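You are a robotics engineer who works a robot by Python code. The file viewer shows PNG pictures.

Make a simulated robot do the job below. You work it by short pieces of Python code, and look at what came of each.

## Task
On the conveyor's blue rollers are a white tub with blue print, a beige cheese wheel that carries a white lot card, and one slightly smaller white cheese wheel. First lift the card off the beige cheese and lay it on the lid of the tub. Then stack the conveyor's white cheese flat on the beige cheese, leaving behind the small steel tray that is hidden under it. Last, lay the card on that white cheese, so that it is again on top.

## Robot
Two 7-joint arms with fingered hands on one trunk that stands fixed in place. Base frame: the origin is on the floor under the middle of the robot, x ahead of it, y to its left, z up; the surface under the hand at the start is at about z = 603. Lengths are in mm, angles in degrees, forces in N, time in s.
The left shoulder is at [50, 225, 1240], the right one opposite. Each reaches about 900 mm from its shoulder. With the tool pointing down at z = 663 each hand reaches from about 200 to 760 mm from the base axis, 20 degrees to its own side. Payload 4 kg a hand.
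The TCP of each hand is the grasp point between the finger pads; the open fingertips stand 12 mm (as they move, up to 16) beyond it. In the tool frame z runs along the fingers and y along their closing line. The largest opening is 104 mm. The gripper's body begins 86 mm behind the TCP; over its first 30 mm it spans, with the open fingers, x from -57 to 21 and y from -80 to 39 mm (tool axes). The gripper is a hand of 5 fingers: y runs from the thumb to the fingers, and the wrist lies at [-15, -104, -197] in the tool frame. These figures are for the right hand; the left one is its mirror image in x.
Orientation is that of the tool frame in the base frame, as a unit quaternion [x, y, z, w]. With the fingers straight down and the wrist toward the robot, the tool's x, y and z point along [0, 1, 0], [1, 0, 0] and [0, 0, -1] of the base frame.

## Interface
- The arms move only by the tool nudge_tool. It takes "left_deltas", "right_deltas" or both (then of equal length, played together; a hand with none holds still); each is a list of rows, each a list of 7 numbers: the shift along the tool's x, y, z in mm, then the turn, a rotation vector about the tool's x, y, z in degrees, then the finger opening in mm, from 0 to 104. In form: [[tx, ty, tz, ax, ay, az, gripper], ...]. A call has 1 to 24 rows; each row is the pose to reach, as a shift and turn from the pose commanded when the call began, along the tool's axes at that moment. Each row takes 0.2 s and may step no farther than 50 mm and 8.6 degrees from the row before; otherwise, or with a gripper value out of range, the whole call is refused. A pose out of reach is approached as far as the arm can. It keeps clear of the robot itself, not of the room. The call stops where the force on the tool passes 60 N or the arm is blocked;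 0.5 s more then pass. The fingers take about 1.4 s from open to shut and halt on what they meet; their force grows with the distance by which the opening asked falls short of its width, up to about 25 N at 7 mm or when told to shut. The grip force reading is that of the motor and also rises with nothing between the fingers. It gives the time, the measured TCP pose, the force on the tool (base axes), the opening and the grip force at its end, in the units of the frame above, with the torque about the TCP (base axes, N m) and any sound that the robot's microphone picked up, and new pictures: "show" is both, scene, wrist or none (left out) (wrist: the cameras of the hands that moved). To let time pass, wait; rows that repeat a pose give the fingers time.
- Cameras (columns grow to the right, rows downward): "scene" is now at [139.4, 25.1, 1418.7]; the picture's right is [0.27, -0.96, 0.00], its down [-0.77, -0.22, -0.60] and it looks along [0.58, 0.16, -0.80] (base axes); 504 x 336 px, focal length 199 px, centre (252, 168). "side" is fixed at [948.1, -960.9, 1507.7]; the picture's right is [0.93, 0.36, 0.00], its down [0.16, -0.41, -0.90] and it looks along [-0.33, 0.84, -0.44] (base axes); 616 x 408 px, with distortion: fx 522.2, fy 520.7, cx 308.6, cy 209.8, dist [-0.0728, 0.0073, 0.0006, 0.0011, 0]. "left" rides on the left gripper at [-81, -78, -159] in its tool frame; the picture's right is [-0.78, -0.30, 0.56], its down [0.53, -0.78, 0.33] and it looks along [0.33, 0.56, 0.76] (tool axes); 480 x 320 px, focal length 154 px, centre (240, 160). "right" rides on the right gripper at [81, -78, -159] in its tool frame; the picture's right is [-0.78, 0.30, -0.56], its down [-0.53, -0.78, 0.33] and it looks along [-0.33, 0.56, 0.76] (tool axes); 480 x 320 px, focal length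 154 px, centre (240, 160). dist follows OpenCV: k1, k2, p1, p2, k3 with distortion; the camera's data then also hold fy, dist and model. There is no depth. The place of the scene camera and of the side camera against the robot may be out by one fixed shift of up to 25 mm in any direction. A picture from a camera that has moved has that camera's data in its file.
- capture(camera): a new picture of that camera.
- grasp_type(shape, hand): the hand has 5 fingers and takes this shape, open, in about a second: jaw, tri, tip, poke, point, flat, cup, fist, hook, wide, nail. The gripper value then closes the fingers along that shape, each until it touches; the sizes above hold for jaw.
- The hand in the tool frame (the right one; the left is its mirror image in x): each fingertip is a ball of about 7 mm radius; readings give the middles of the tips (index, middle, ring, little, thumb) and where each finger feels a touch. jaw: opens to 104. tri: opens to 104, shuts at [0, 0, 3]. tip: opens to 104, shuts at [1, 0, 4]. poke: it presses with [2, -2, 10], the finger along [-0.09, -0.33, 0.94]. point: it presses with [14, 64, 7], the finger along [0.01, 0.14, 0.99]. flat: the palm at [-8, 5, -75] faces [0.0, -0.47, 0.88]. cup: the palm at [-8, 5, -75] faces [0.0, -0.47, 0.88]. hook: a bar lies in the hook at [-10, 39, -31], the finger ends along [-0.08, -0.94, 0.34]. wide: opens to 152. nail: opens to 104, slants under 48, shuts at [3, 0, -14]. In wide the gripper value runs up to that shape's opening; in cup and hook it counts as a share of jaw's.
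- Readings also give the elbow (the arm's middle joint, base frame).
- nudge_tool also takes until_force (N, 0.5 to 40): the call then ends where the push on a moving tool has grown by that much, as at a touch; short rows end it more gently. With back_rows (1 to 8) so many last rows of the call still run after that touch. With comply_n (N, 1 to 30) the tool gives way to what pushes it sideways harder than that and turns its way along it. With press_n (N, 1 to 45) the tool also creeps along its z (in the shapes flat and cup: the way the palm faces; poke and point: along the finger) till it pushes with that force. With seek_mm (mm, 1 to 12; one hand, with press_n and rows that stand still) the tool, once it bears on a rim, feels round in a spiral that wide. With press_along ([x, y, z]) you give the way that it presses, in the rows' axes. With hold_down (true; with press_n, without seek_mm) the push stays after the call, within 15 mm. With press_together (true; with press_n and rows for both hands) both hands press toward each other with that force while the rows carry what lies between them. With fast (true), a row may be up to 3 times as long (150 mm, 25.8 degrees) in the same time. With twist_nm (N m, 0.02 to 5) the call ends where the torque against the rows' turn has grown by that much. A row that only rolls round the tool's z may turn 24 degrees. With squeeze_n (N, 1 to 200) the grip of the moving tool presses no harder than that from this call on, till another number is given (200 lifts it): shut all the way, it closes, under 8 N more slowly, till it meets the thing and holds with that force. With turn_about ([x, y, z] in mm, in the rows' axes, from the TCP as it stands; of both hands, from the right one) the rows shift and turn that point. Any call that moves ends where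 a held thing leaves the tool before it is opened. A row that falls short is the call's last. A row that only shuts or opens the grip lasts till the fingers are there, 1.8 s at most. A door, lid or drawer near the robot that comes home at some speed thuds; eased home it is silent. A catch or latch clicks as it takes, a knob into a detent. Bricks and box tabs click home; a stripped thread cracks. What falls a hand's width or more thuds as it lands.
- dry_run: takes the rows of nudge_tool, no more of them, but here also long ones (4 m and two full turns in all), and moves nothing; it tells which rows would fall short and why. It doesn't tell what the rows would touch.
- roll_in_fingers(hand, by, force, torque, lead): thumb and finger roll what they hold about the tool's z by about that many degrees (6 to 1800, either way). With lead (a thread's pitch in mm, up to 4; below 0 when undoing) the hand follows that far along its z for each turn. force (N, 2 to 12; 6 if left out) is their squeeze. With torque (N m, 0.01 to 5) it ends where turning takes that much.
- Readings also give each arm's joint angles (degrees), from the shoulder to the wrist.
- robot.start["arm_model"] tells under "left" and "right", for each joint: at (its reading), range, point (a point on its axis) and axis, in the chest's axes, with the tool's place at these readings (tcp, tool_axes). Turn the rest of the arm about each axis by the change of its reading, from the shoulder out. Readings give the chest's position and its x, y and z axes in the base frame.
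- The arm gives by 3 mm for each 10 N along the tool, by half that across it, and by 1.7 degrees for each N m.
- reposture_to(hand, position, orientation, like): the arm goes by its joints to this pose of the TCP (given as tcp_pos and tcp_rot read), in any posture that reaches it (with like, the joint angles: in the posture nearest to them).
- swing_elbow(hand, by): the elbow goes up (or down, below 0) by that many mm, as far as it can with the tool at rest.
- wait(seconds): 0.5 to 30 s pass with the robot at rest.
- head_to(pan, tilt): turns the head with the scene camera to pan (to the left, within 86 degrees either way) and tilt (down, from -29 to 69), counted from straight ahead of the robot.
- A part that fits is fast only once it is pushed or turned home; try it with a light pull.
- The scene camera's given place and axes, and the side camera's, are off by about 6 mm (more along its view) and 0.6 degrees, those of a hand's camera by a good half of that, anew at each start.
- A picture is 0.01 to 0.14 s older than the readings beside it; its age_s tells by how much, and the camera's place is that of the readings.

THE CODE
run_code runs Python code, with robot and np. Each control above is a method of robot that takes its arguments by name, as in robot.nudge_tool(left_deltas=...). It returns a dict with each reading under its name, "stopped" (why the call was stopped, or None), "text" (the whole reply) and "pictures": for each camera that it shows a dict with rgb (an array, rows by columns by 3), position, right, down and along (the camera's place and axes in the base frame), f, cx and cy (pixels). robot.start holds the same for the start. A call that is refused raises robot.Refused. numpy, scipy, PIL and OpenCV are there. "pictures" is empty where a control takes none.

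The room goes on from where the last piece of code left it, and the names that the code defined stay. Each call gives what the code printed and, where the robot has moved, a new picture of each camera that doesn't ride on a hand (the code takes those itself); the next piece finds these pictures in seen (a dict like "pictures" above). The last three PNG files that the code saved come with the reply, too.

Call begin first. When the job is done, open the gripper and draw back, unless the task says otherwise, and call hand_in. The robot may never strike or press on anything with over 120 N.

Request:
begin()

```text
The code runs in /workdir/runs/start0.
t: 0.0
left_tcp_pos: [486.5, 330.1, 1128.9]
left_tcp_rot: [0.657, 0.754, 0.001, 0.0]
left_wrist_force: [0.9, -0.2, -0.4]
left_moment: [-0.03, 0.01, 0.03]
left_opening: 103.4
left_grasp_force: 0.1
left_shape: jaw
left_fingertips: [[-5.3, 57.8, 3.0], [11.3, 59.7, 3.9], [28.0, 59.7, -0.1], [43.1, 56.8, -18.9], [0.3, -59.5, 1.6]]
left_joint angles: [57.2, 67.5, -34.4, 123.2, 62.4, -94.9, 49.5]
left_elbow: [180.7, 545.7, 1176.2]
right_tcp_pos: [548.7, -157.9, 1103.9]
right_tcp_rot: [0.657, 0.754, 0.002, 0.001]
right_wrist_force: [0.3, 0.0, 0.5]
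right_moment: [0.0, -0.01, -0.02]
right_opening: 103.7
right_grasp_force: 0.0
right_shape: jaw
right_fingertips: [[6.2, 58.3, 3.5], [-11.1, 59.5, 4.1], [-28.1, 58.8, -0.2], [-43.0, 56.8, -18.8], [-0.5, -58.7, 2.8]]
right_joint angles: [70.9, 43.2, -55.3, 114.1, 54.7, -92.5, 50.2]
right_elbow: [304.1, -452.1, 1164.8]
chest position: [0.6, 0.0, 1239.9]
chest axes: [[1.0, 0.0, 0.0], [0.0, 1.0, 0.0], [0.0, 0.0, 1.0]]
head pan, tilt: [15.7, 52.9]
at 0 s; pictures: scene, side
```

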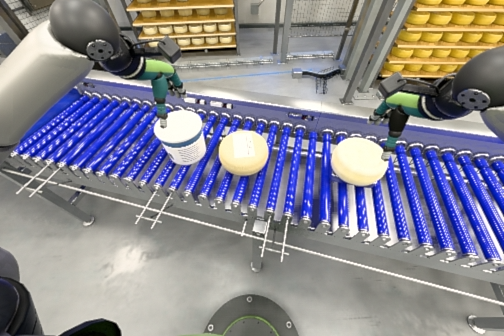

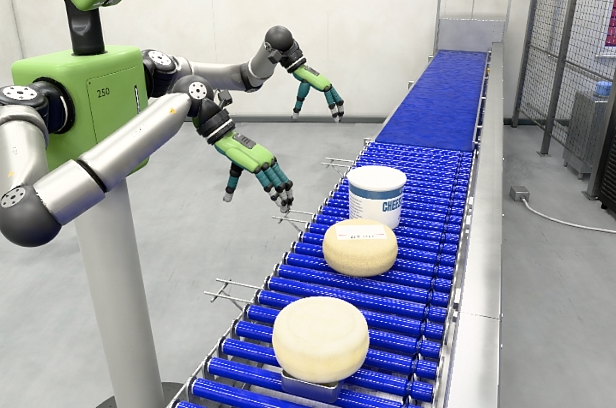

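```python
import numpy as np, cv2
from PIL import Image
print(robot.start.keys())
for k,v in robot.start['pictures'].items():
    print(k,{a:(b if a!='rgb' else b.shape) for a,b in v.items()})
print(robot.start['arm_model'])
def save(name,p,s=3,crop=None):
    im=p['rgb'] if isinstance(p,dict) else p
    if crop: im=im[crop[1]:crop[3],crop[0]:crop[2]]
    Image.fromarray(im).resize((im.shape[1]*s,im.shape[0]*s),Image.BICUBIC).save(name)
P=robot.start['pictures']
save('a.png',P['scene'],3)
save('b.png',P['side'],4,(180,140,480,408))
L=robot.capture(camera='left');R=robot.capture(camera='right')
print(L.keys(), L['text'])
save('c.png',np.vstack([L['pictures']['left']['rgb'],R['pictures']['right']['rgb']]),2)
```

```text
dict_keys(['stopped', 'text', 't', 'left_tcp_pos', 'left_tcp_rot', 'left_wrist_force', 'left_moment', 'left_opening', 'left_grasp_force', 'left_shape', 'left_fingertips', 'left_joint angles', 'left_elbow', 'right_tcp_pos', 'right_tcp_rot', 'right_wrist_force', 'right_moment', 'right_opening', 'right_grasp_force', 'right_shape', 'right_fingertips', 'right_joint angles', 'right_elbow', 'chest position', 'chest axes', 'head pan, tilt', 'pictures', 'arm_model'])
scene {'position': array([ 139.4,   25.1, 1418.7]), 'right': array([ 0.2709, -0.9626,  0.    ]), 'down': array([-0.7677, -0.216 , -0.6033]), 'along': array([ 0.5808,  0.1634, -0.7975]), 'f': 199.4, 'cx': 252.0, 'cy': 168.0, 'age_s': 0.045, 'rgb': (336, 504, 3)}
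right {'position': array([ 460.6,  -89.4, 1262.3]), 'right': array([ 0.3968, -0.7286,  0.5584]), 'down': array([-0.6963, -0.6352, -0.334 ]), 'along': array([ 0.5981, -0.2562, -0.7593]), 'f': 154.1, 'cx': 240.0, 'cy': 160.0, 'age_s': 0.031, 'rgb': (320, 480, 3)}
left {'position': array([ 421.1,  239.4, 1288.2]), 'right': array([-0.1863, -0.8091, -0.5575]), 'down': array([-0.843 ,  0.423 , -0.3322]), 'along': array([ 0.5046,  0.4081, -0.7609]), 'f': 154.1, 'cx': 240.0, 'cy': 160.0, 'age_s': 0.03, 'rgb': (320, 480, 3)}
side {'position': array([ 948.1, -960.9, 1507.7]), 'right': array([0.9321, 0.3623, 0.    ]), 'down': array([ 0.1583, -0.4073, -0.8995]), 'along': array([-0.3259,  0.8384, -0.437 ]), 'f': 522.2, 'cx': 308.6, 'cy': 209.8, 'fy': 520.7, 'dist': array([-0.0728,  0.0073,  0.0006,  0.0011,  0.    ]), 'model': 'radial', 'age_s': 0.031, 'rgb': (408, 616, 3)}
{'left': {'at': [57.18, 67.54, -34.39, 123.24, 62.37, -94.87, 49.54], 'range': [[-66.0, 170.0], [-23.0, 147.0], [-147.0, 147.0], [2.0, 144.0], [-164.0, 164.0], [-115.0, 115.0], [-172.0, 172.0]], 'point': [[50.0, 155.0, 0.0], [50.0, 225.0, 0.0], [83.7, 322.0, -21.7], [180.1, 544.1, -64.3], [254.8, 484.7, -15.0], [381.6, 330.5, 87.6], [414.4, 335.0, 43.6]], 'axis': [[0.0, -1.0, 0.0], [0.542, 0.0, 0.8404], [-0.3211, -0.9241, 0.2071], [0.3348, -0.3153, -0.888], [-0.5649, 0.6871, -0.4569], [-0.5129, -0.7262, -0.4578], [-0.5961, -0.0825, 0.7987]], 'slides': [False, False, False, False, False, False, False], 'tcp': [487.1, 330.0, -109.7], 'tool_axes': [[-0.1373, 0.9905, -0.0001], [0.9905, 0.1373, 0.0], [0.0, -0.0001, -1.0]]}, 'right': {'at': [70.91, 43.2, -55.29, 114.07, 54.71, -92.5, 50.18], 'range': [[-66.0, 170.0], [-23.0, 147.0], [-147.0, 147.0], [2.0, 144.0], [-164.0, 164.0], [-115.0, 115.0], [-172.0, 172.0]], 'point':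 [[50.0, -155.0, 0.0], [50.0, -225.0, 0.0], [122.3, -296.9, -25.0], [305.5, -452.6, -76.4], [363.5, -373.0, -33.4], [447.5, -187.5, 61.0], [480.3, -183.0, 17.1]], 'axis': [[0.0, -1.0, 0.0], [-0.3271, 0.0, -0.945], [0.6888, -0.6846, -0.2384], [-0.0995, -0.4151, 0.9043], [0.3746, 0.8263, 0.4206], [0.6949, -0.5505, 0.4627], [0.5969, 0.0828, -0.798]], 'slides': [False, False, False, False, False, False, False], 'tcp': [549.1, -158.3, -136.2], 'tool_axes': [[-0.137, 0.9906, 0.0003], [0.9906, 0.137, 0.001], [0.001, 0.0004, -1.0]]}}
dict_keys(['stopped', 'text', 'taken', 'pictures']) taken
at 0 s; pictures: a.png, b.png, c.png
```

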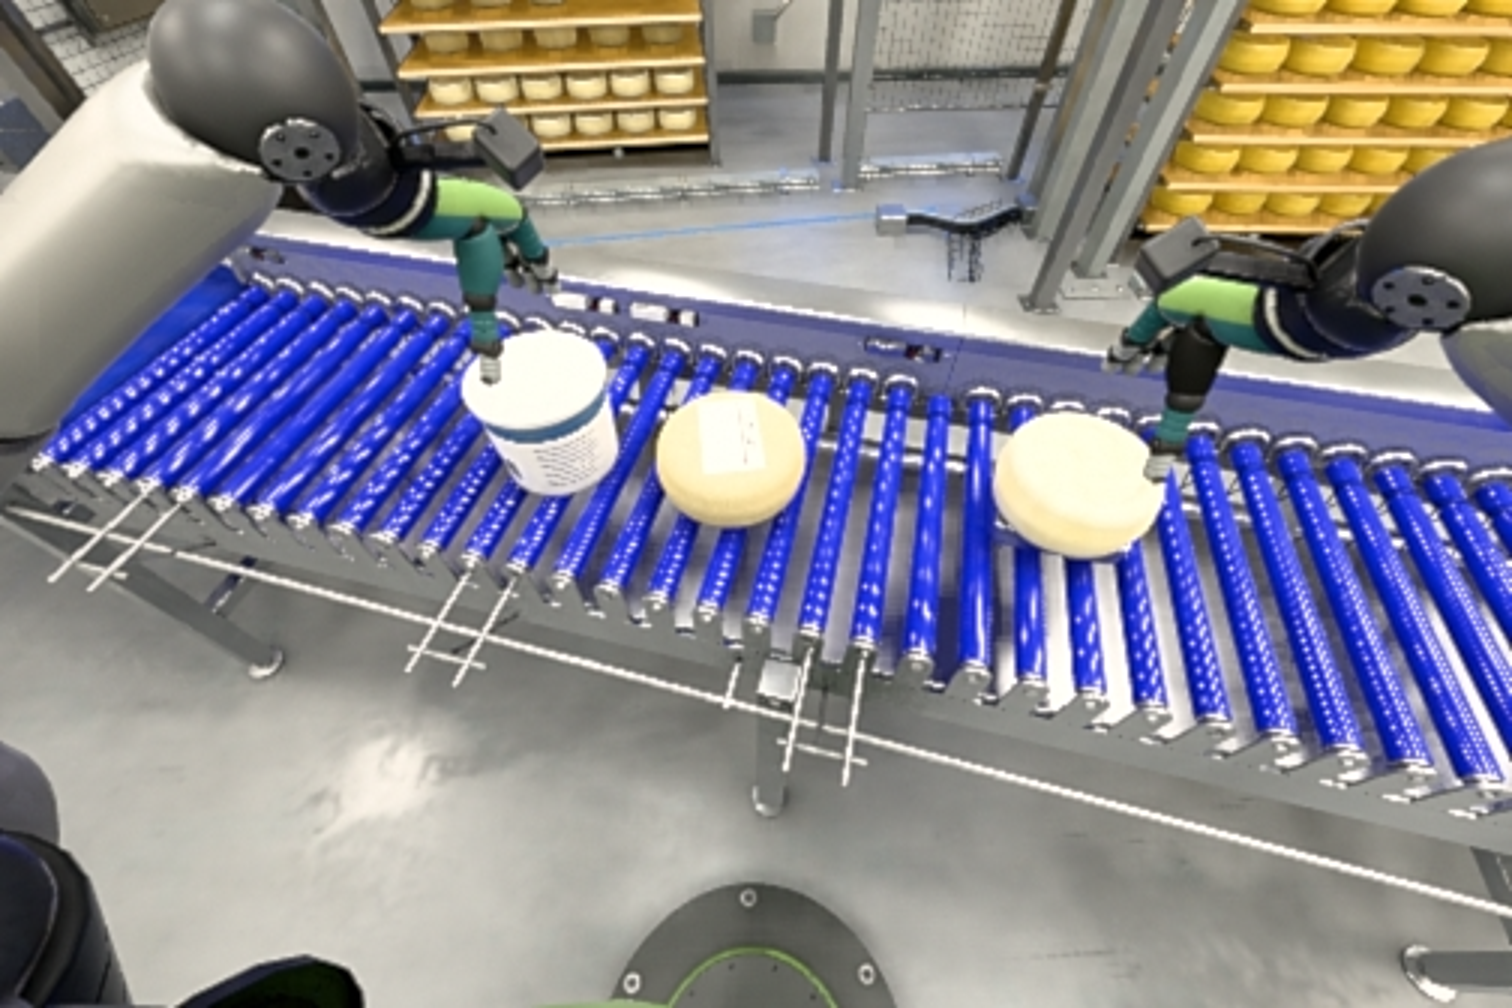

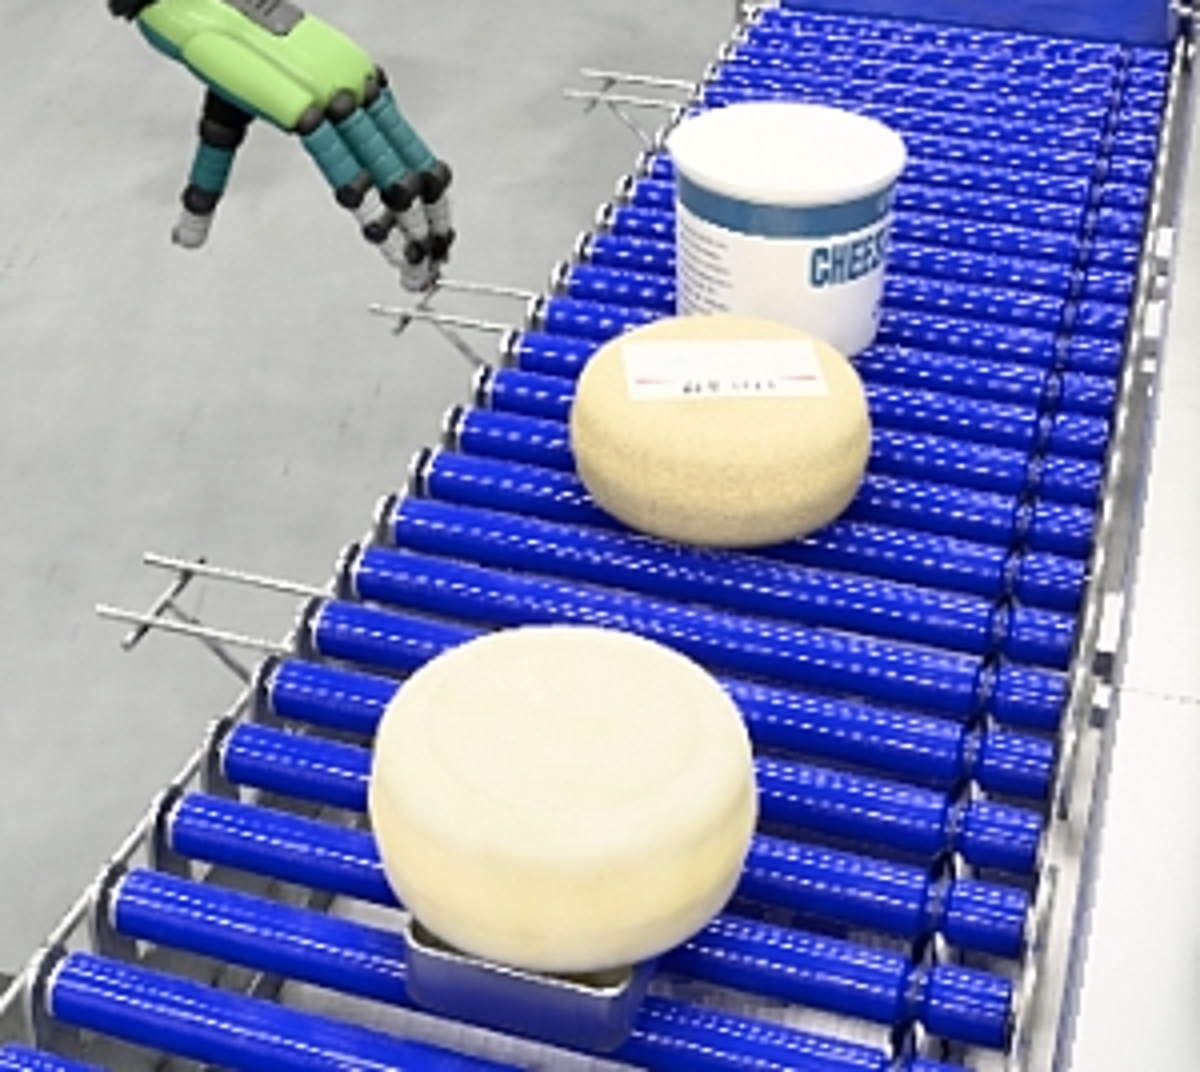

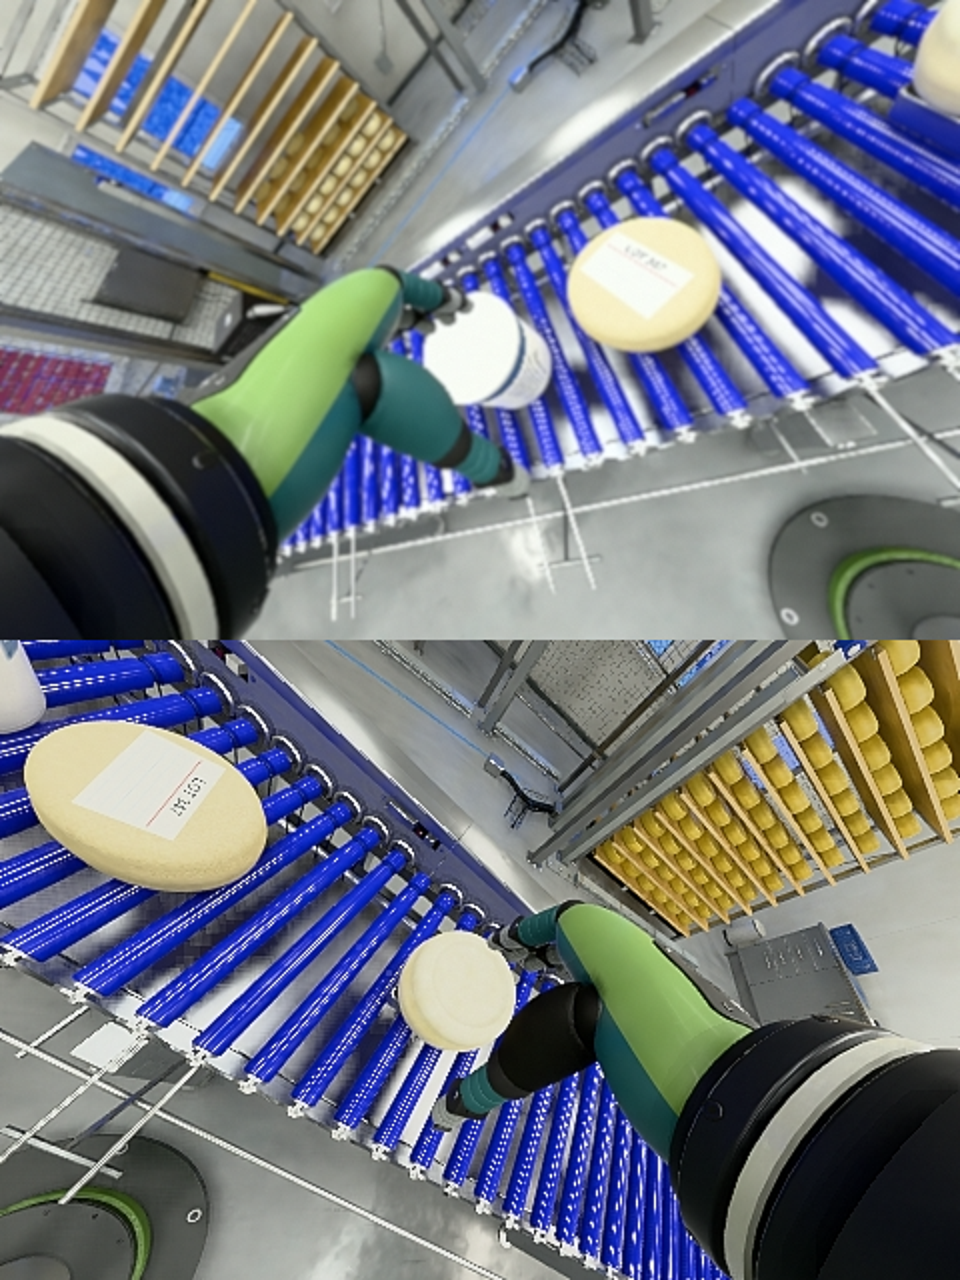

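```python
from scipy.spatial.transform import Rotation as Rot
from scipy.optimize import least_squares
def ray(c,u,v):
    if 'dist' in c and c['dist'] is not None:
        K=np.array([[c['f'],0,c['cx']],[0,c.get('fy',c['f']),c['cy']],[0,0,1]])
        x,y=cv2.undistortPoints(np.array([[[u,v]]],float),K,np.array(c['dist'],float))[0,0]
    else: x=(u-c['cx'])/c['f'];y=(v-c['cy'])/c['f']
    d=c['right']*x+c['down']*y+c['along']
    return np.array(c['position'],float),d/np.linalg.norm(d)
def proj(c,p):
    p=np.atleast_2d(np.array(p,float))-c['position']
    X=np.c_[p@c['right'],p@c['down'],p@c['along']]
    x=X[:,0]/X[:,2];y=X[:,1]/X[:,2]
    if 'dist' in c and c['dist'] is not None:
        k1,k2,p1,p2,k3=c['dist'];r2=x*x+y*y;g=1+k1*r2+k2*r2**2+k3*r2**3
        x,y=x*g+2*p1*x*y+p2*(r2+2*x*x),y*g+p1*(r2+2*y*y)+2*p2*x*y
    return np.c_[x*c['f']+c['cx'],y*c.get('fy',c['f'])+c['cy']]
def tri(rs):
    A=np.zeros((3,3));b=np.zeros(3)
    for o,d in rs:
        M=np.eye(3)-np.outer(d,d);A+=M;b+=M@o
    p=np.linalg.solve(A,b)
    return p,[round(float(np.linalg.norm(np.cross(p-o,d))),1) for o,d in rs]
def onz(c,u,v,z):
    o,d=ray(c,u,v);return o+d*(z-o[2])/d[2]
np.set_printoptions(precision=1,suppress=True)
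cl=L['pictures']['left'];cr=R['pictures']['right'];cs=P['scene'];cd=P['side']
# corners: far-left(+x,+y), far-right, near-right, near-left
sd=[(812,339),(829,396),(631,400),(623,342)]
sc=[(697,403),(755,399),(766,469),(703,474)]
rr=[(146,733),(226,768),(174,840),(73,803)]
ll=[(617,232),(693,273),(648,321),(579,268)]
for i in range(4):
    rs=[ray(cd,180+sd[i][0]/4,140+sd[i][1]/4),ray(cs,sc[i][0]/3,sc[i][1]/3),ray(cr,rr[i][0]/2,(rr[i][1]-640)/2),ray(cl,ll[i][0]/2,ll[i][1]/2)]
    print(tri(rs),tri(rs[2:]),tri(rs[:2]))
# white cheese top centre, tub lid centre
print(tri([ray(cd,180+570/4,140+735/4),ray(cs,1080/3,465/3),ray(cr,460/2,(990-640)/2)]))
print(tri([ray(cd,180+787/4,140+149/4),ray(cs,535/3,378/3),ray(cl,472/2,348/2)]))
save('a.png',cr,6,(0,20,150,140));save('b.png',cl,6,(190,90,380,220));save('c.png',cr,8,(180,125,290,225))
```

```text
(array([687. , 233.1, 888.8]), [10.8, 28.7, 9.1, 31.0]) (array([670.3, 210.8, 932. ]), [7.4, 7.4]) (array([685.7, 260.8, 863.5]), [0.5, 0.5])
(array([686.4, 171.7, 876.3]), [31.9, 14.1, 35.8, 71.3]) (array([640. , 153. , 924.2]), [47.8, 47.8]) (array([714.6, 188.5, 863.1]), [0.6, 0.6])
(array([606.9, 177.8, 839.2]), [19.3, 33.2, 26.3, 50.7]) (array([648.4, 222.2, 740.3]), [20.2, 20.2]) (array([599. , 141.6, 862.3]), [0.5, 0.5])
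(array([600.3, 230.1, 875.5]), [37.6, 34.3, 18.9, 89.2]) (array([635.3, 252.7, 876. ]), [53.5, 53.5]) (array([569.7, 212.6, 863.5]), [0.4, 0.4])
(array([ 687.9, -215.2,  885. ]), [1.5, 2.1, 3.5])
(array([620.1, 451.9, 920.1]), [4.3, 5.4, 8.5])
at 0 s; pictures: a.png, b.png, c.png
```

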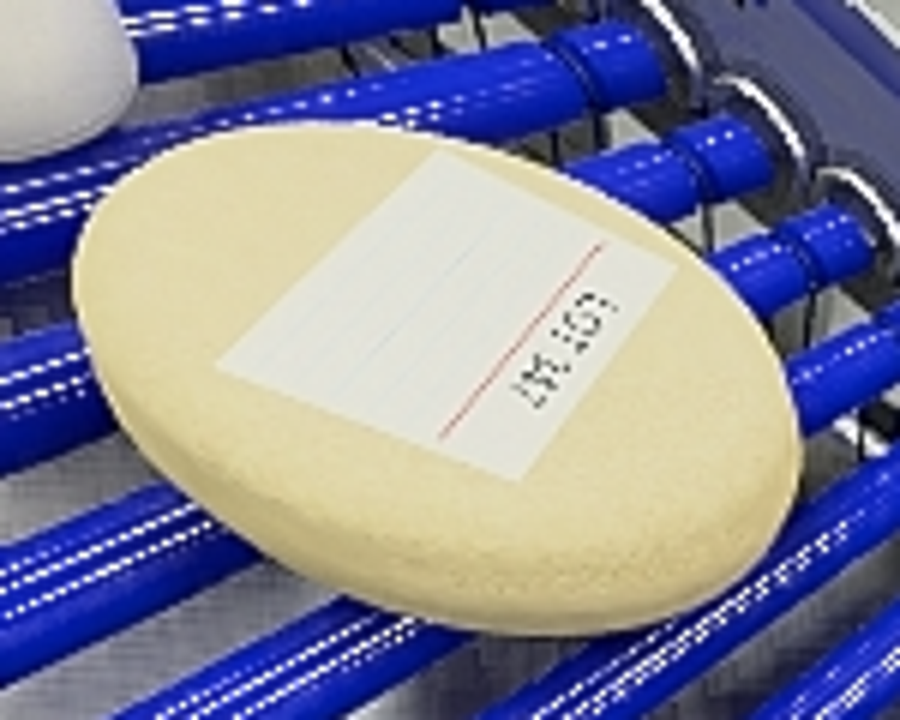

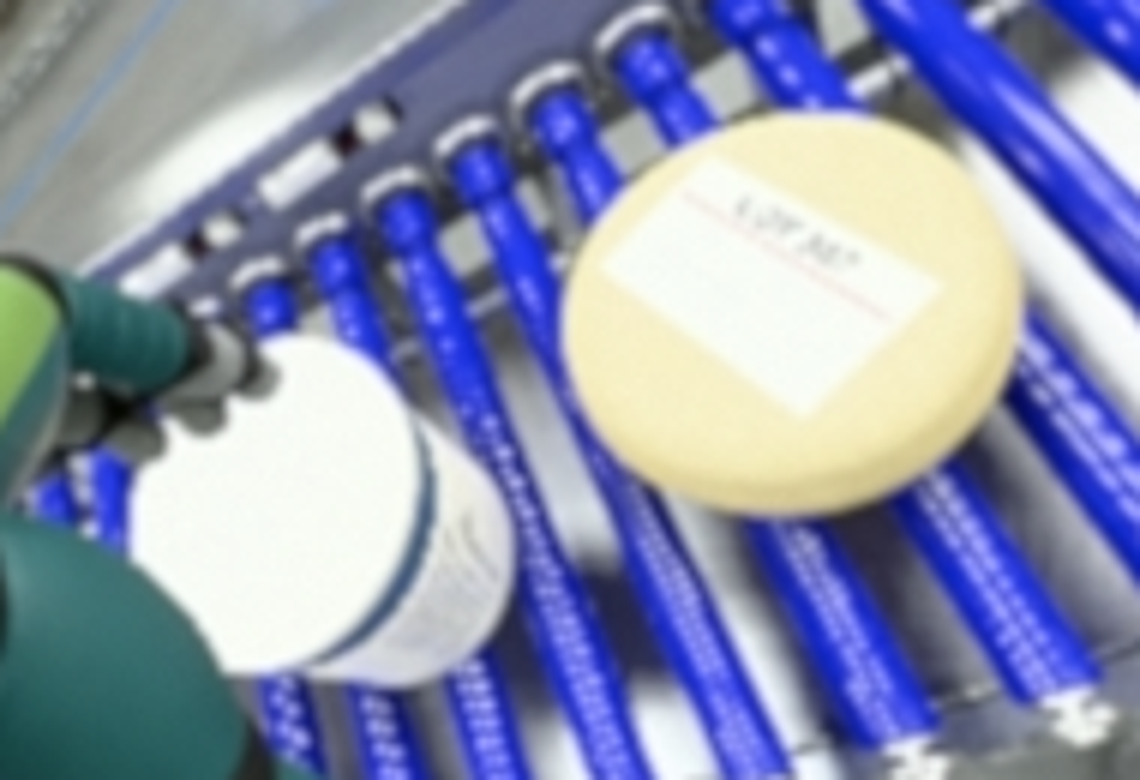

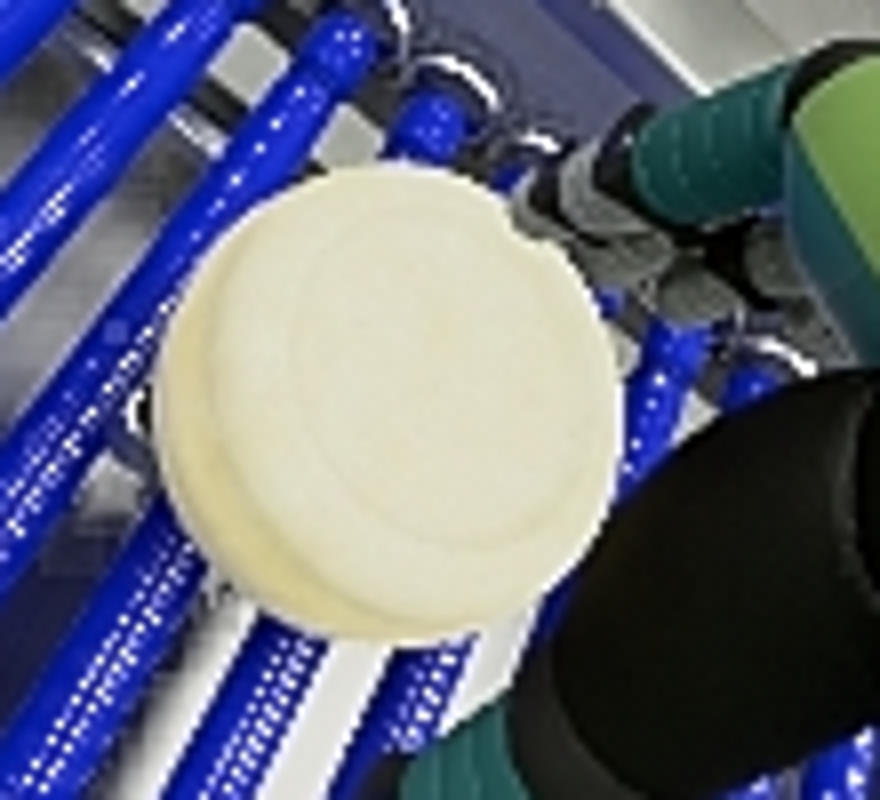

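```python
rr=[(440/6,20+149/6),(679/6,20+266/6),(519/6,20+481/6),(215/6,20+364/6)]
ll=[(190+598/6,90+267/6),(190+708/6,90+155/6),(190+944/6,90+284/6),(190+803/6,90+419/6)]
for i in range(4):
    rs=[ray(cd,180+sd[i][0]/4-.5,140+sd[i][1]/4-.5),ray(cs,sc[i][0]/3-.5,sc[i][1]/3-.5),ray(cr,rr[i][0]-.5,rr[i][1]-.5),ray(cl,ll[i][0]-.5,ll[i][1]-.5)]
    print(tri(rs),tri(rs[2:]),tri(rs[:2]))
    rs=[ray(cd,180+sd[i][0]/4,140+sd[i][1]/4),ray(cs,sc[i][0]/3,sc[i][1]/3),ray(cr,rr[i][0],rr[i][1]),ray(cl,ll[i][0],ll[i][1])]
    print('  ',tri(rs),tri(rs[2:]),tri(rs[:2]))
save('a.png',cd,8,(260,280,390,408));save('b.png',cd,8,(310,155,420,290));save('c.png',cs,6,(140,90,400,200))
```

```text
(array([694.1, 267.8, 866.2]), [11.2, 7.6, 10.3, 10.9]) (array([710.2, 278. , 856.4]), [1.5, 1.5]) (array([684.8, 262. , 865.2]), [0.7, 0.7])
   (array([694.5, 267.3, 864.2]), [9.9, 8.7, 10.7, 10.3]) (array([709.8, 277.5, 854.9]), [2.5, 2.5]) (array([685.7, 260.8, 863.5]), [0.5, 0.5])
(array([723.4, 197.4, 865.8]), [12.0, 9.0, 10.9, 12.1]) (array([740.2, 206.7, 857.2]), [2.1, 2.1]) (array([713.7, 190. , 864.7]), [0.6, 0.6])
   (array([723.9, 196.6, 863.8]), [10.7, 10.2, 11.5, 11.6]) (array([740.1, 206. , 855.3]), [3.0, 3.0]) (array([714.6, 188.5, 863.1]), [0.6, 0.6])
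(array([608.4, 148.7, 863.4]), [12.9, 7.2, 10.9, 9.8]) (array([619.6, 154.8, 859.2]), [2.0, 2.0]) (array([598.2, 142.8, 863.8]), [1.7, 1.7])
   (array([608.6, 147.9, 861.6]), [11.5, 8.3, 11.2, 9.1]) (array([619.2, 154.2, 857.6]), [2.7, 2.7]) (array([599. , 141.6, 862.3]), [0.5, 0.5])
(array([578.5, 219.7, 864. ]), [12.3, 6.4, 11.0, 8.9]) (array([589.4, 226.9, 857.5]), [2.7, 2.7]) (array([568.9, 213.6, 865.3]), [1.6, 1.6])
   (array([578.7, 219.2, 862.1]), [10.9, 7.4, 11.2, 8.2]) (array([588.8, 226.4, 856.3]), [3.4, 3.4]) (array([569.7, 212.6, 863.5]), [0.4, 0.4])
at 0 s; pictures: a.png, b.png, c.png
```

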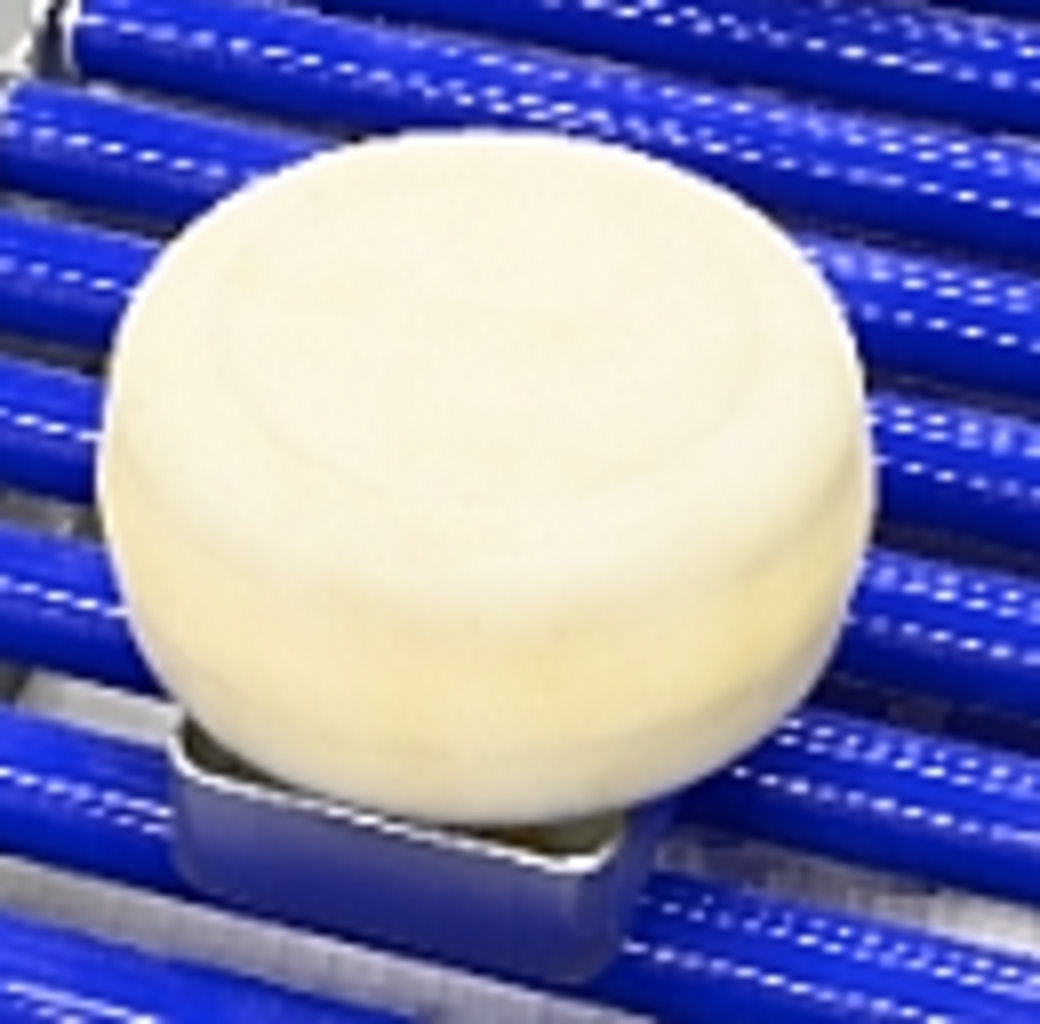

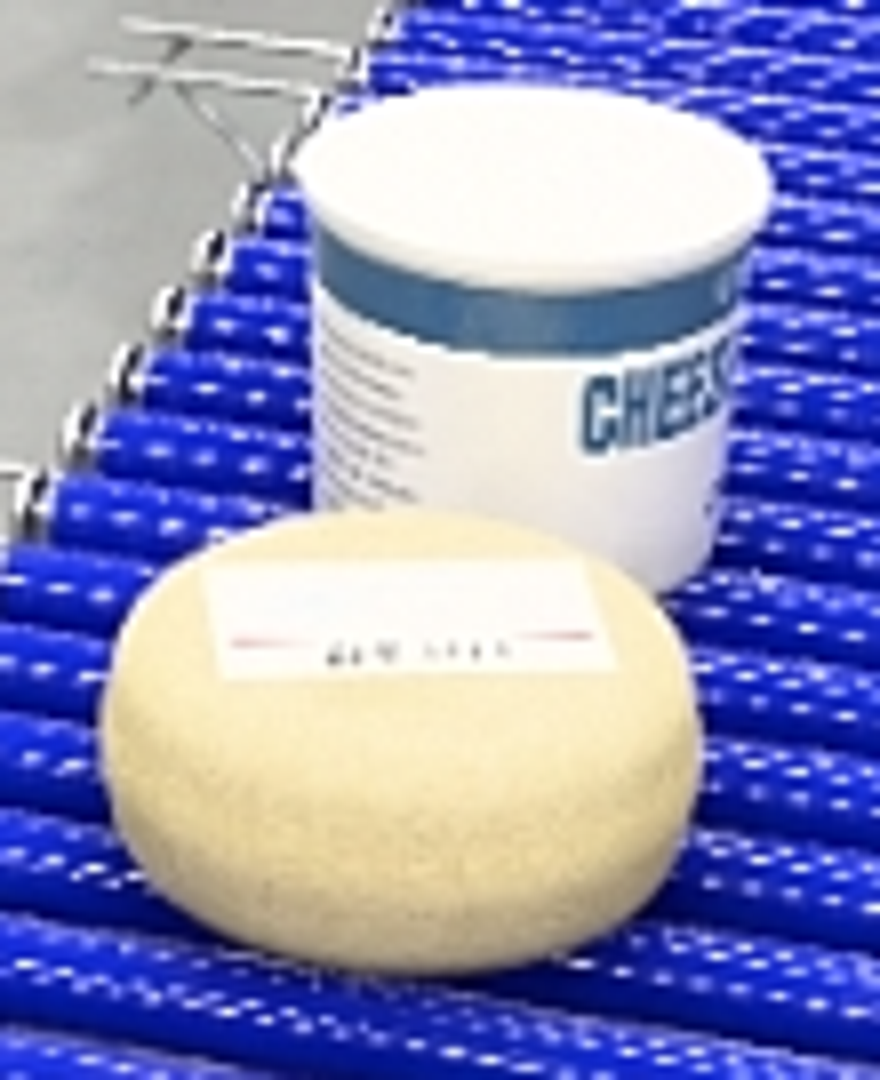

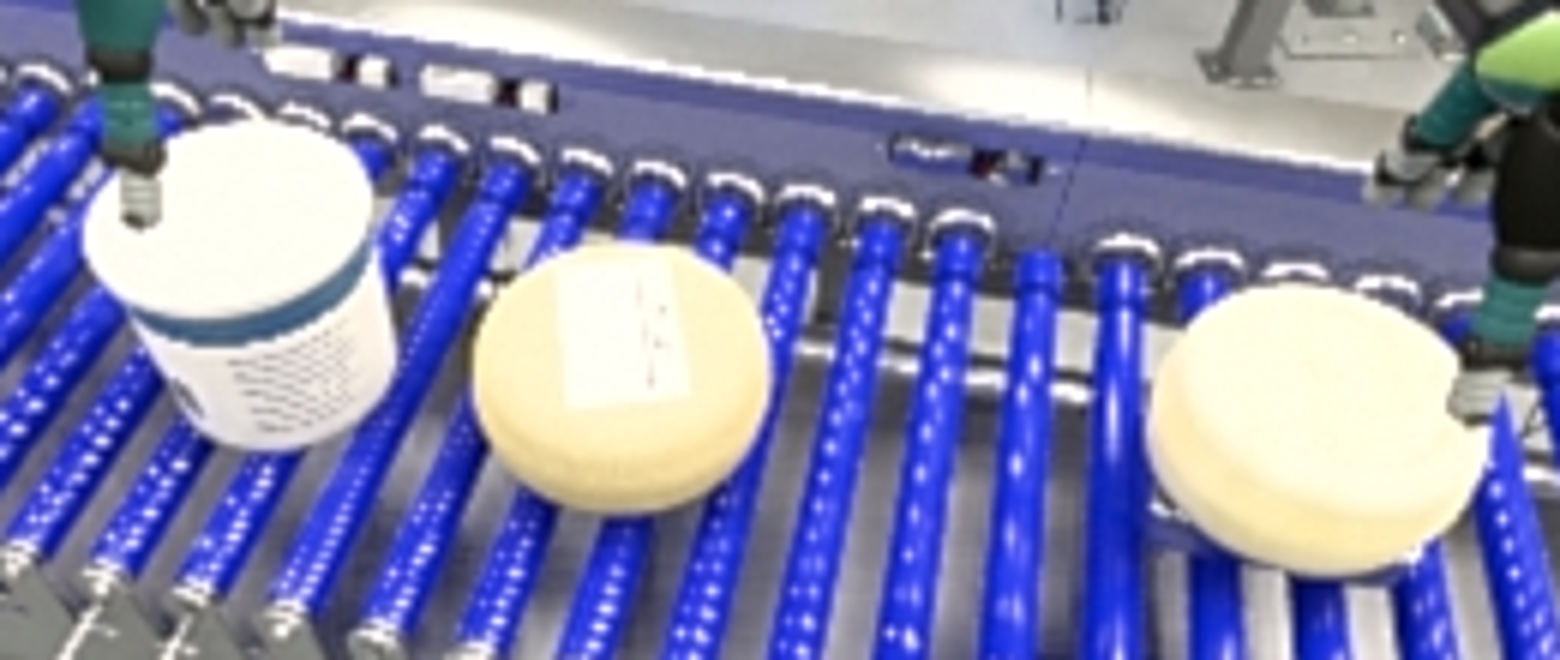

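```python
import copy
SH=np.array([22.,14.,-7.])
def fix(c,name):
    c=dict(c)
    if name in('scene','side'): c['position']=np.array(c['position'])+SH
    return c
def contour(c,seed,thr=None):
    im=c['rgb'].astype(int)
    m=((im[...,0]-im[...,2])>8)&(im[...,0]>120)
    m=cv2.morphologyEx(m.astype(np.uint8),cv2.MORPH_CLOSE,np.ones((3,3),np.uint8))
    n,lab=cv2.connectedComponents(m)
    mm=(lab==lab[seed[1],seed[0]]).astype(np.uint8)
    cs_,_=cv2.findContours(mm,cv2.RETR_EXTERNAL,cv2.CHAIN_APPROX_NONE)
    return max(cs_,key=len)[:,0,:].astype(float)
def wheel(p):
    x,y,zt,Rr,H,a,b=p
    th=np.linspace(0,2*np.pi,120,endpoint=False);ph=np.linspace(0,np.pi/2,10)
    prof=[(Rr-a+a*np.sin(q),zt-b+b*np.cos(q)) for q in ph]+[(Rr-a+a*np.sin(q),zt-H+b-b*np.cos(q)) for q in ph]
    return np.array([[x+r*np.cos(t),y+r*np.sin(t),z] for r,z in prof for t in th])
ang=np.linspace(0,2*np.pi,36,endpoint=False);DD=np.c_[np.cos(ang),np.sin(ang)]
def fitwheel(obs,p0,prior=None):
    def res(p):
        W=wheel(p);r=[]
        for c,ct,w in obs:
            r+=list(w*((proj(c,W)@DD.T).max(0)-(((ct+.5)@DD.T).max(0)+.4)))
        if prior: r+=prior(p)
        return np.array(r)
    s=least_squares(res,p0,loss='soft_l1',f_scale=.7,diff_step=1e-3)
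    return s.x,np.abs(s.fun).mean()
csf,cdf=fix(cs,'scene'),fix(cd,'side')
ob=[(csf,contour(cs,(243,168)),1),(cdf,contour(cd,(360,262)),1),(cr,contour(cr,(75,112)),1),(cl,contour(cl,(325,168)),1)]
print(fitwheel(ob,[640,210,857,98,85,25,30]))
ow=[(csf,contour(cs,(358,178)),1),(cdf,contour(cd,(320,368)),1),(cr,contour(cr,(210,193)),1)]
print(fitwheel(ow,[705,-200,880,92,85,20,20]))
out=[]
for c,ct,w in ob+ow:
    im=cv2.resize(c['rgb'],None,fx=4,fy=4,interpolation=cv2.INTER_CUBIC)
    cv2.polylines(im,[((ct+.5)*4).astype(np.int32)],True,(255,0,0),1)
    m=(ct.mean(0)*4).astype(int);im=cv2.copyMakeBorder(im,300,300,300,300,0)
    out.append(im[m[1]+100:m[1]+500,m[0]+50:m[0]+550])
out.append(out[-1]*0)
Image.fromarray(np.vstack([np.hstack(out[:4]),np.hstack(out[4:])])).save('a.png')
```

```text
(array([664. , 212.2, 912.5, 102.1, 187.2, 135.1,  94.9]), np.float64(1.9196658571362955))
(array([ 708.9, -215.5,  887. ,   91. ,   63.8,    5.7,   41.1]), np.float64(1.3866328031002202))
at 0 s; pictures: a.png
```

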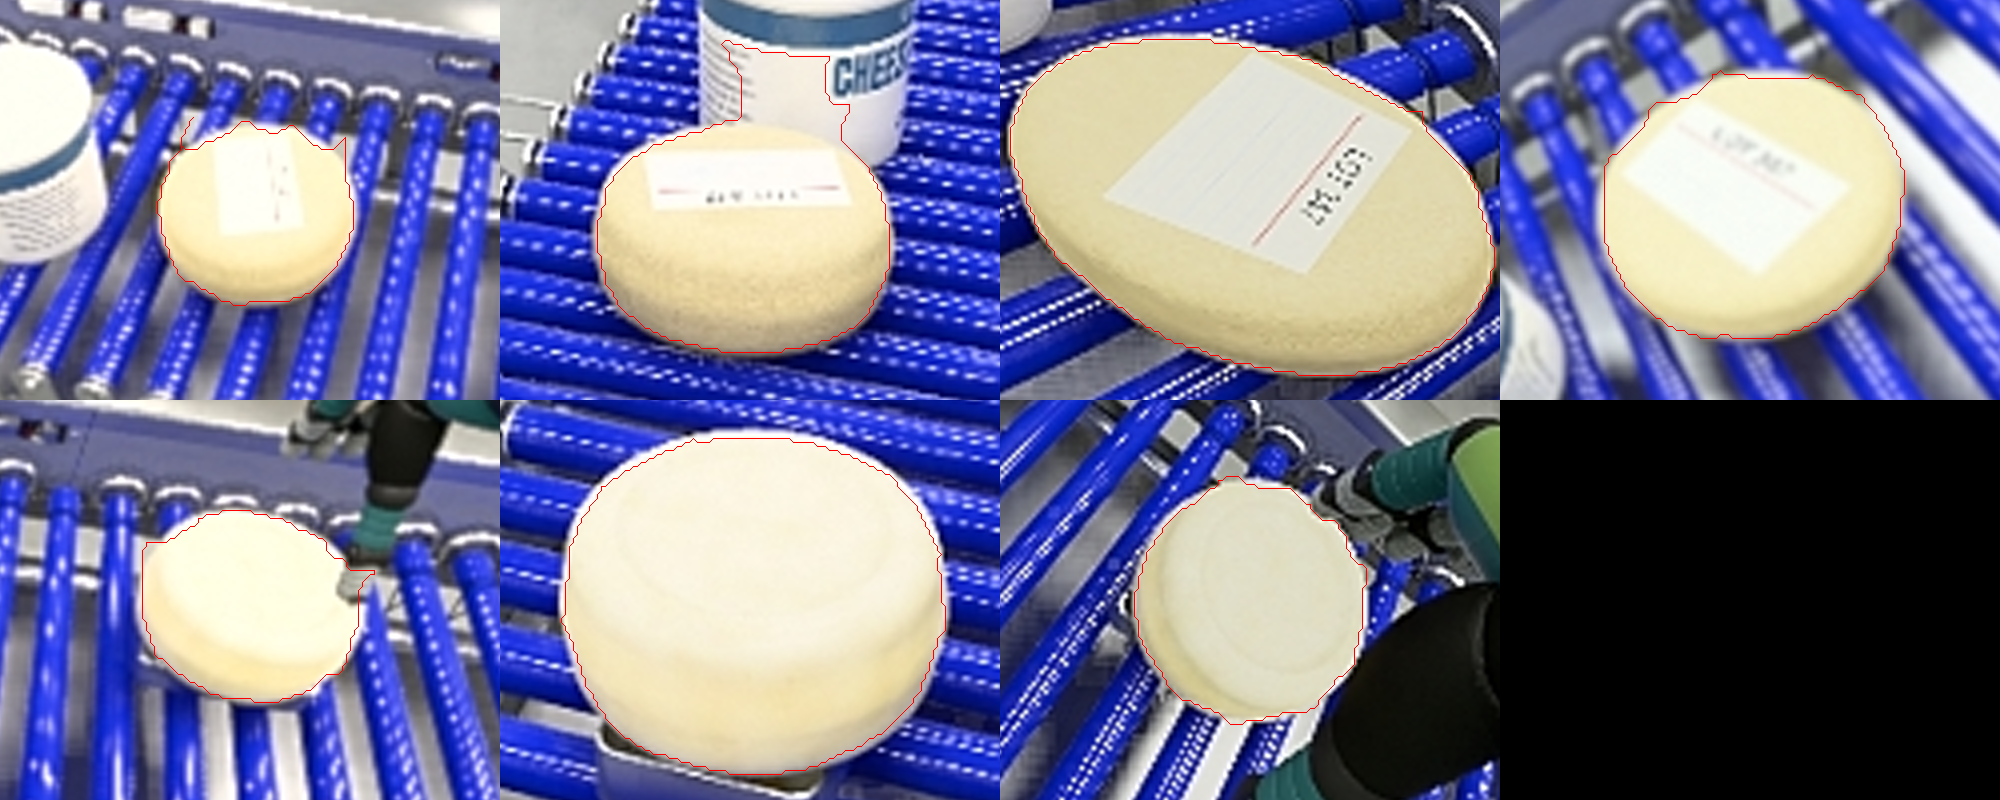

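```python
from scipy.spatial import ConvexHull
def pts(l,s,o): return np.array(l,float)/s+np.array(o)
def sdist(c,W,q):
    h=ConvexHull(proj(c,W));E=h.equations
    return (q@E[:,:2].T+E[:,2]).max(1)
def fitw(obs,p0,prior=None):
    def res(p):
        W=wheel(p);r=[]
        for c,q in obs: r+=list(sdist(c,W,q))
        if prior: r+=prior(p)
        return np.array(r)
    s=least_squares(res,p0,loss='soft_l1',f_scale=.7,x_scale=1,diff_step=1e-4)
    return s.x,np.abs(s.fun).mean()
ob=[(cdf,pts([(100,730),(115,650),(170,575),(260,528),(400,508),(530,535),(640,600),(690,670),(703,740),(690,825),(620,912),(520,960),(420,974),(300,955),(190,905),(120,820)],8,(310,155))),
 (csf,pts([(472,370),(490,310),(540,265),(620,241),(700,258),(755,310),(770,370),(755,440),(700,495),(615,514),(540,495),(490,440)],6,(140,90))),
 (cr,pts([(72,270),(100,195),(200,137),(320,122),(470,143),(600,190),(720,277),(785,370),(802,460),(770,540),(680,610),(540,636),(400,613),(250,547),(130,430),(85,345)],6,(0,20))),
 (cl,pts([(560,320),(590,235),(680,148),(810,111),(920,130),(1000,205),(1026,295),(1005,385),(930,470),(770,516),(660,490),(590,425)],6,(190,90)))]
pb,e=fitw(ob,[660,215,857,98,85,25,30],lambda p:[(p[2]-857)]);print(pb,e)
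ow=[(cdf,pts([(97,470),(112,360),(180,240),(320,155),(490,127),(650,155),(790,240),(860,360),(878,480),(850,610),(770,735),(640,805),(500,824),(340,800),(200,720),(125,610)],8,(260,280))),
 (csf,pts([(1147,420),(1170,350),(1230,300),(1300,286),(1390,310),(1450,360),(1480,470),(1430,545),(1340,572),(1240,550),(1170,490)],6,(140,90))),
 (cr,pts([(153,400),(180,290),(270,190),(390,160),(480,185),(590,285),(625,400),(610,500),(480,625),(390,646),(270,615),(185,520)],8,(180,125)))]
pw,e=fitw(ow,[705,-205,880,92,85,20,20]);print(pw,e)
# tray corners in side view: rim and bottom
for u,v,z in [(172,745,pw[2]-pw[4]),(600,865,pw[2]-pw[4])]: print(onz(cdf,260+u/8,280+v/8,z))
for z in (750,760,770): print(z,onz(cdf,260+180/8,280+880/8,z),onz(cdf,260+600/8,280+980/8,z))
# tub lid
def lidfit(obs,p0):
    def res(p):
        W=wheel([p[0],p[1],p[2],p[3],8,2,2]);return np.concatenate([sdist(c,W,q) for c,q in obs])
    s=least_squares(res,p0,diff_step=1e-4);return s.x,np.abs(s.fun).mean()
print(lidfit([(cdf,pts([(292,170),(340,120),(440,90),(520,84),(640,98),(740,140),(774,190),(740,245),(640,287),(540,293),(420,275),(330,230)],8,(310,155))),(csf,pts([(85,232),(170,145),(260,120),(340,145),(374,205),(340,270),(260,312),(200,320),(120,295)],6,(140,90))),(cl,pts([(300,335),(380,370),(425,470),(400,580),(310,665),(130,520)],6,(190,90)))],[640,465,915,85]))
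AM=robot.start['arm_model'];CH=np.array(robot.start['chest position'])
def fk(h,q,full=False):
    m=AM[h];Rm=np.eye(3);t=np.zeros(3);P_=[]
    for i in range(7):
        a=np.array(m['axis'][i]);a=a/np.linalg.norm(a);p=np.array(m['point'][i])
        P_.append(Rm@p+t+CH)
        r=Rot.from_rotvec(a*np.radians(q[i]-m['at'][i])).as_matrix()
        t=t+Rm@(p-r@p);Rm=Rm@r
    pos=Rm@np.array(m['tcp'])+t+CH;Rt=Rm@np.array(m['tool_axes']).T
    return (pos,Rt,np.array(P_)) if full else (pos,Rt)
def ik(h,pos,Rt,q0=None,n=1,seed=0):
    m=AM[h];lo,hi=np.array(m['range']).T;rng=np.random.default_rng(seed);out=[]
    for k in range(n):
        s0=np.array(q0 if q0 is not None else m['at'],float) if k==0 else lo+(hi-lo)*(.15+.7*rng.random(7))
        s0=np.clip(s0,lo+3,hi-3)
        def res(q):
            p,r=fk(h,q);return np.r_[p-pos,Rot.from_matrix(r.T@Rt).as_rotvec()*200,(q-s0)*.003]
        s=least_squares(res,s0,bounds=(lo+2,hi-2),max_nfev=60)
        out.append((round(float(np.linalg.norm(s.fun[:6])),1),s.x))
    return out
print(fk('left',robot.start['left_joint angles']))
```

```text
[664.2 214.1 857.  100.2  83.9  26.3  32. ] 0.7752646337980869
[ 709.2 -213.1  890.8   92.    74.9   12.3   44.6] 1.0201239930873705
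[ 661.7 -291.   815.9]
[ 765.  -290.9  815.9]
750 [ 652.4 -269.2  750. ] [ 757.1 -262.6  750. ]
760 [ 656.7 -278.2  760. ] [ 760.  -271.7  760. ]
770 [ 660.9 -287.2  770. ] [ 762.8 -280.8  770. ]
(array([639.4, 464.9, 913.9,  88.9]), np.float64(0.8237580979495219))
(array([ 487.8,  329.9, 1130.1]), array([[-0.1,  1. , -0. ],
       [ 1. ,  0.1, -0. ],
       [-0. , -0. , -1. ]]))
at 0 s; pictures: none, as the robot has not moved
```

```python
def frame(z,y):
    z=np.array(z,float);z/=np.linalg.norm(z);y=np.array(y,float);y=y-z*(y@z);y/=np.linalg.norm(y)
    return np.c_[np.cross(y,z),y,z]
def hz(az,pitch=0): 
    a,p=np.radians([az,pitch]);return np.array([np.cos(a)*np.cos(p),np.sin(a)*np.cos(p),-np.sin(p)])
for h in('left','right'):
  for az in (23,0,-30):
    d=hz(az)
    for name,c in(('beige',[664,214,858]),('tub',[639,465,915]),('top',[664,214,938])):
        if h=='right' and az!=23: continue
        pos=np.array(c)-d*108
        sol=ik(h,pos,frame(d,[0,0,-1]),n=5)
        print(h,az,name)
        for e,q in sol:
            if e<3: print('    ',e,q,fk(h,q,True)[2][3])
for uv in [(810,645),(860,650),(565,590),(660,610),(1150,715),(1280,750)]:
    print(onz(csf,uv[0]/3,uv[1]/3,755))
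for uv in [(820,370),(900,385),(640,345),(1025,400)]:
    print(onz(csf,uv[0]/3,uv[1]/3,765))
```

```text
left 23 beige
     0.0 [  59.4   30.  -101.1  101.7    5.9  -88.8  -67.6] [ 318.1  382.8 1077.3]
     0.0 [  76.2   23.9 -122.9  101.7   18.1  -85.2  -50.9] [ 365.4  351.3 1151.4]
     0.0 [  -0.9  -17.2   -9.4  101.7  -44.7  -56.8 -146.3] [ 65.1 118.2 906.3]
     0.0 [  76.    24.  -122.7  101.7 -162.    85.3  128.9] [ 365.   351.8 1150.6]
left 23 tub
     0.0 [ 50.   70.8 -84.3 115.4   4.3 -62.9 -80.9] [ 154.5  548.9 1155.2]
     0.0 [  -1.8   10.8   11.6  115.4   -2.7  -64.2 -163.2] [ 59.3 294.3 896.4]
left 23 top
     0.0 [  72.    31.9 -104.4  111.2   16.5  -94.   -66.8] [ 341.5  393.3 1140.1]
     0.0 [  91.7   23.1 -128.3  111.2   29.6  -85.8  -47.8] [ 378.9  347.8 1237.5]
     0.0 [   3.2  -17.1  -12.8  111.2  -42.2  -69.7 -152.8] [ 88.9 117.8 908.3]
left 0 beige
     0.0 [ -5.  -16.1   7.7 111.6  -2.4 -52.3 163.7] [ 41.  130.2 902.6]
     0.0 [  67.    47.3 -113.8  111.6   -4.3  -63.   -72.1] [ 278.3  469.8 1134.4]
     0.0 [  -1.4   18.8  -19.5  111.6   -6.6  -55.4 -150. ] [ 61.  331.4 906. ]
left 0 tub
     0.0 [ -3.7  16.2  28.3 109.9  36.4 -63.7 158.1] [ 46.8 331.4 905.9]
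     0.0 [  72.5   84.5 -111.8  109.9   -5.1  -25.2  -83.3] [  98.2  571.6 1217.1]
     0.0 [  25.1  -13.9   61.1  109.9 -162.    84.6  -62.2] [205.3 158.1 932.5]
     0.0 [ -16.9   52.     6.4  109.9   36.4  -39.  -161.1] [   7.4  502.1 1029.6]
     0.0 [ -17.8   59.2    1.6  109.9 -147.1   34.6   29.4] [  14.9  525.8 1063.4]
left 0 top
     0.0 [ -0.5 -16.7   5.7 121.6  -5.6 -66.6 165.4] [ 67.5 126.4 903.9]
     0.0 [  91.2   45.6 -130.9  121.6    6.3  -65.3  -65.3] [ 306.3  464.7 1232.2]
     0.0 [   3.5   20.   -18.4  121.6   -1.8  -69.3 -152.5] [ 89.6 338.8 910.6]
left -30 beige
     0.0 [ -0.5  33.7  -7.5 102.2  52.6 -45.5 155.8] [ 68.  416.8 947. ]
     0.0 [  73.3   62.9 -118.9  102.2  -26.5  -15.2  -72.5] [ 215.4  528.6 1180.4]
     0.0 [  18.3  -21.    46.9  102.2 -156.2   86.4  -76.1] [167.9 113.1 929.1]
     0.0 [   8.4   52.4  -31.   102.2 -128.7   28.7   -2.8] [ 100.   496.  1023.1]
     0.0 [   7.1   51.   -28.5  102.2 -128.1   30.1   -5. ] [  96.1  490.8 1015.9]
left -30 tub
     0.0 [ -7.5  61.4   4.3  81.5 107.1 -46.3 119.2] [  48.8  533.1 1072.6]
     0.0 [  64.9   83.8 -101.    81.5   -9.3   26.4  -97.7] [ 100.7  570.8 1212.2]
     0.0 [  34.2    9.6   66.4   81.5 -153.4  106.2  -85.6] [249.8 301.1 961.7]
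     0.0 [ -6.4  56.7   9.2  81.5 -79.6  51.3 -59.2] [  49.2  519.1 1049.1]
     0.0 [ -6.5  57.    8.9  81.5 -79.2  51.  -59.2] [  49.1  520.1 1050.6]
left -30 top
     0.0 [  2.2  33.5  -1.5 111.7  51.  -58.4 161.9] [ 81.6 417.6 948.6]
     0.0 [ 100.    64.5 -139.5  111.7  -13.4  -15.7  -76.9] [ 213.4  535.2 1253.2]
     0.0 [  22.5  -21.    44.1  111.7 -160.    96.6  -68.4] [191.1 112.5 939.1]
     0.0 [   7.7   53.9  -20.9  111.7 -126.8   40.9   -0.4] [  97.6  503.5 1032.2]
     0.0 [   9.1   55.9  -23.6  111.7 -127.    39.1    1.7] [ 100.9  510.1 1042.2]
right 23 beige
     0.0 [  70.2   -3.6 -116.    81.1   11.6  -59.6  -78.5] [ 375.3 -185.4 1113.8]
     0.0 [  10.9  -18.   -38.6   81.1  -24.8  -50.5 -157.9] [ 128.3 -105.   919.8]
     0.0 [  80.3  -10.  -129.5   81.1 -162.    56.3  115.8] [ 385.6 -149.3 1169.4]
right 23 tub
right 23 top
     0.0 [  83.9   -3.7 -117.4   90.6   22.6  -62.5  -75.9] [ 395.8 -185.  1193.5]
     0.0 [  75.5   -0.1 -108.2   90.7 -162.    65.8   94.2] [ 387.9 -205.3 1146.3]
     0.0 [  16.3  -17.   -42.6   90.6  -20.2  -64.4 -157.9] [ 157.6 -109.8  926.5]
     0.0 [  75.5   -0.1 -108.2   90.7 -162.    65.8   94.2] [ 387.9 -205.3 1146.3]
[457.9  57.  755. ]
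[467.6  -0.3 755. ]
[446.5 365.7 755. ]
[452.8 242.1 755. ]
[ 478.9 -316.3  755. ]
[ 476.9 -443.6  755. ]
[924.7 145.3 765. ]
[923.8  14.9 765. ]
[904.7 452.7 765. ]
[ 942.1 -177.4  765. ]
at 0 s; pictures: none, as the robot has not moved
```

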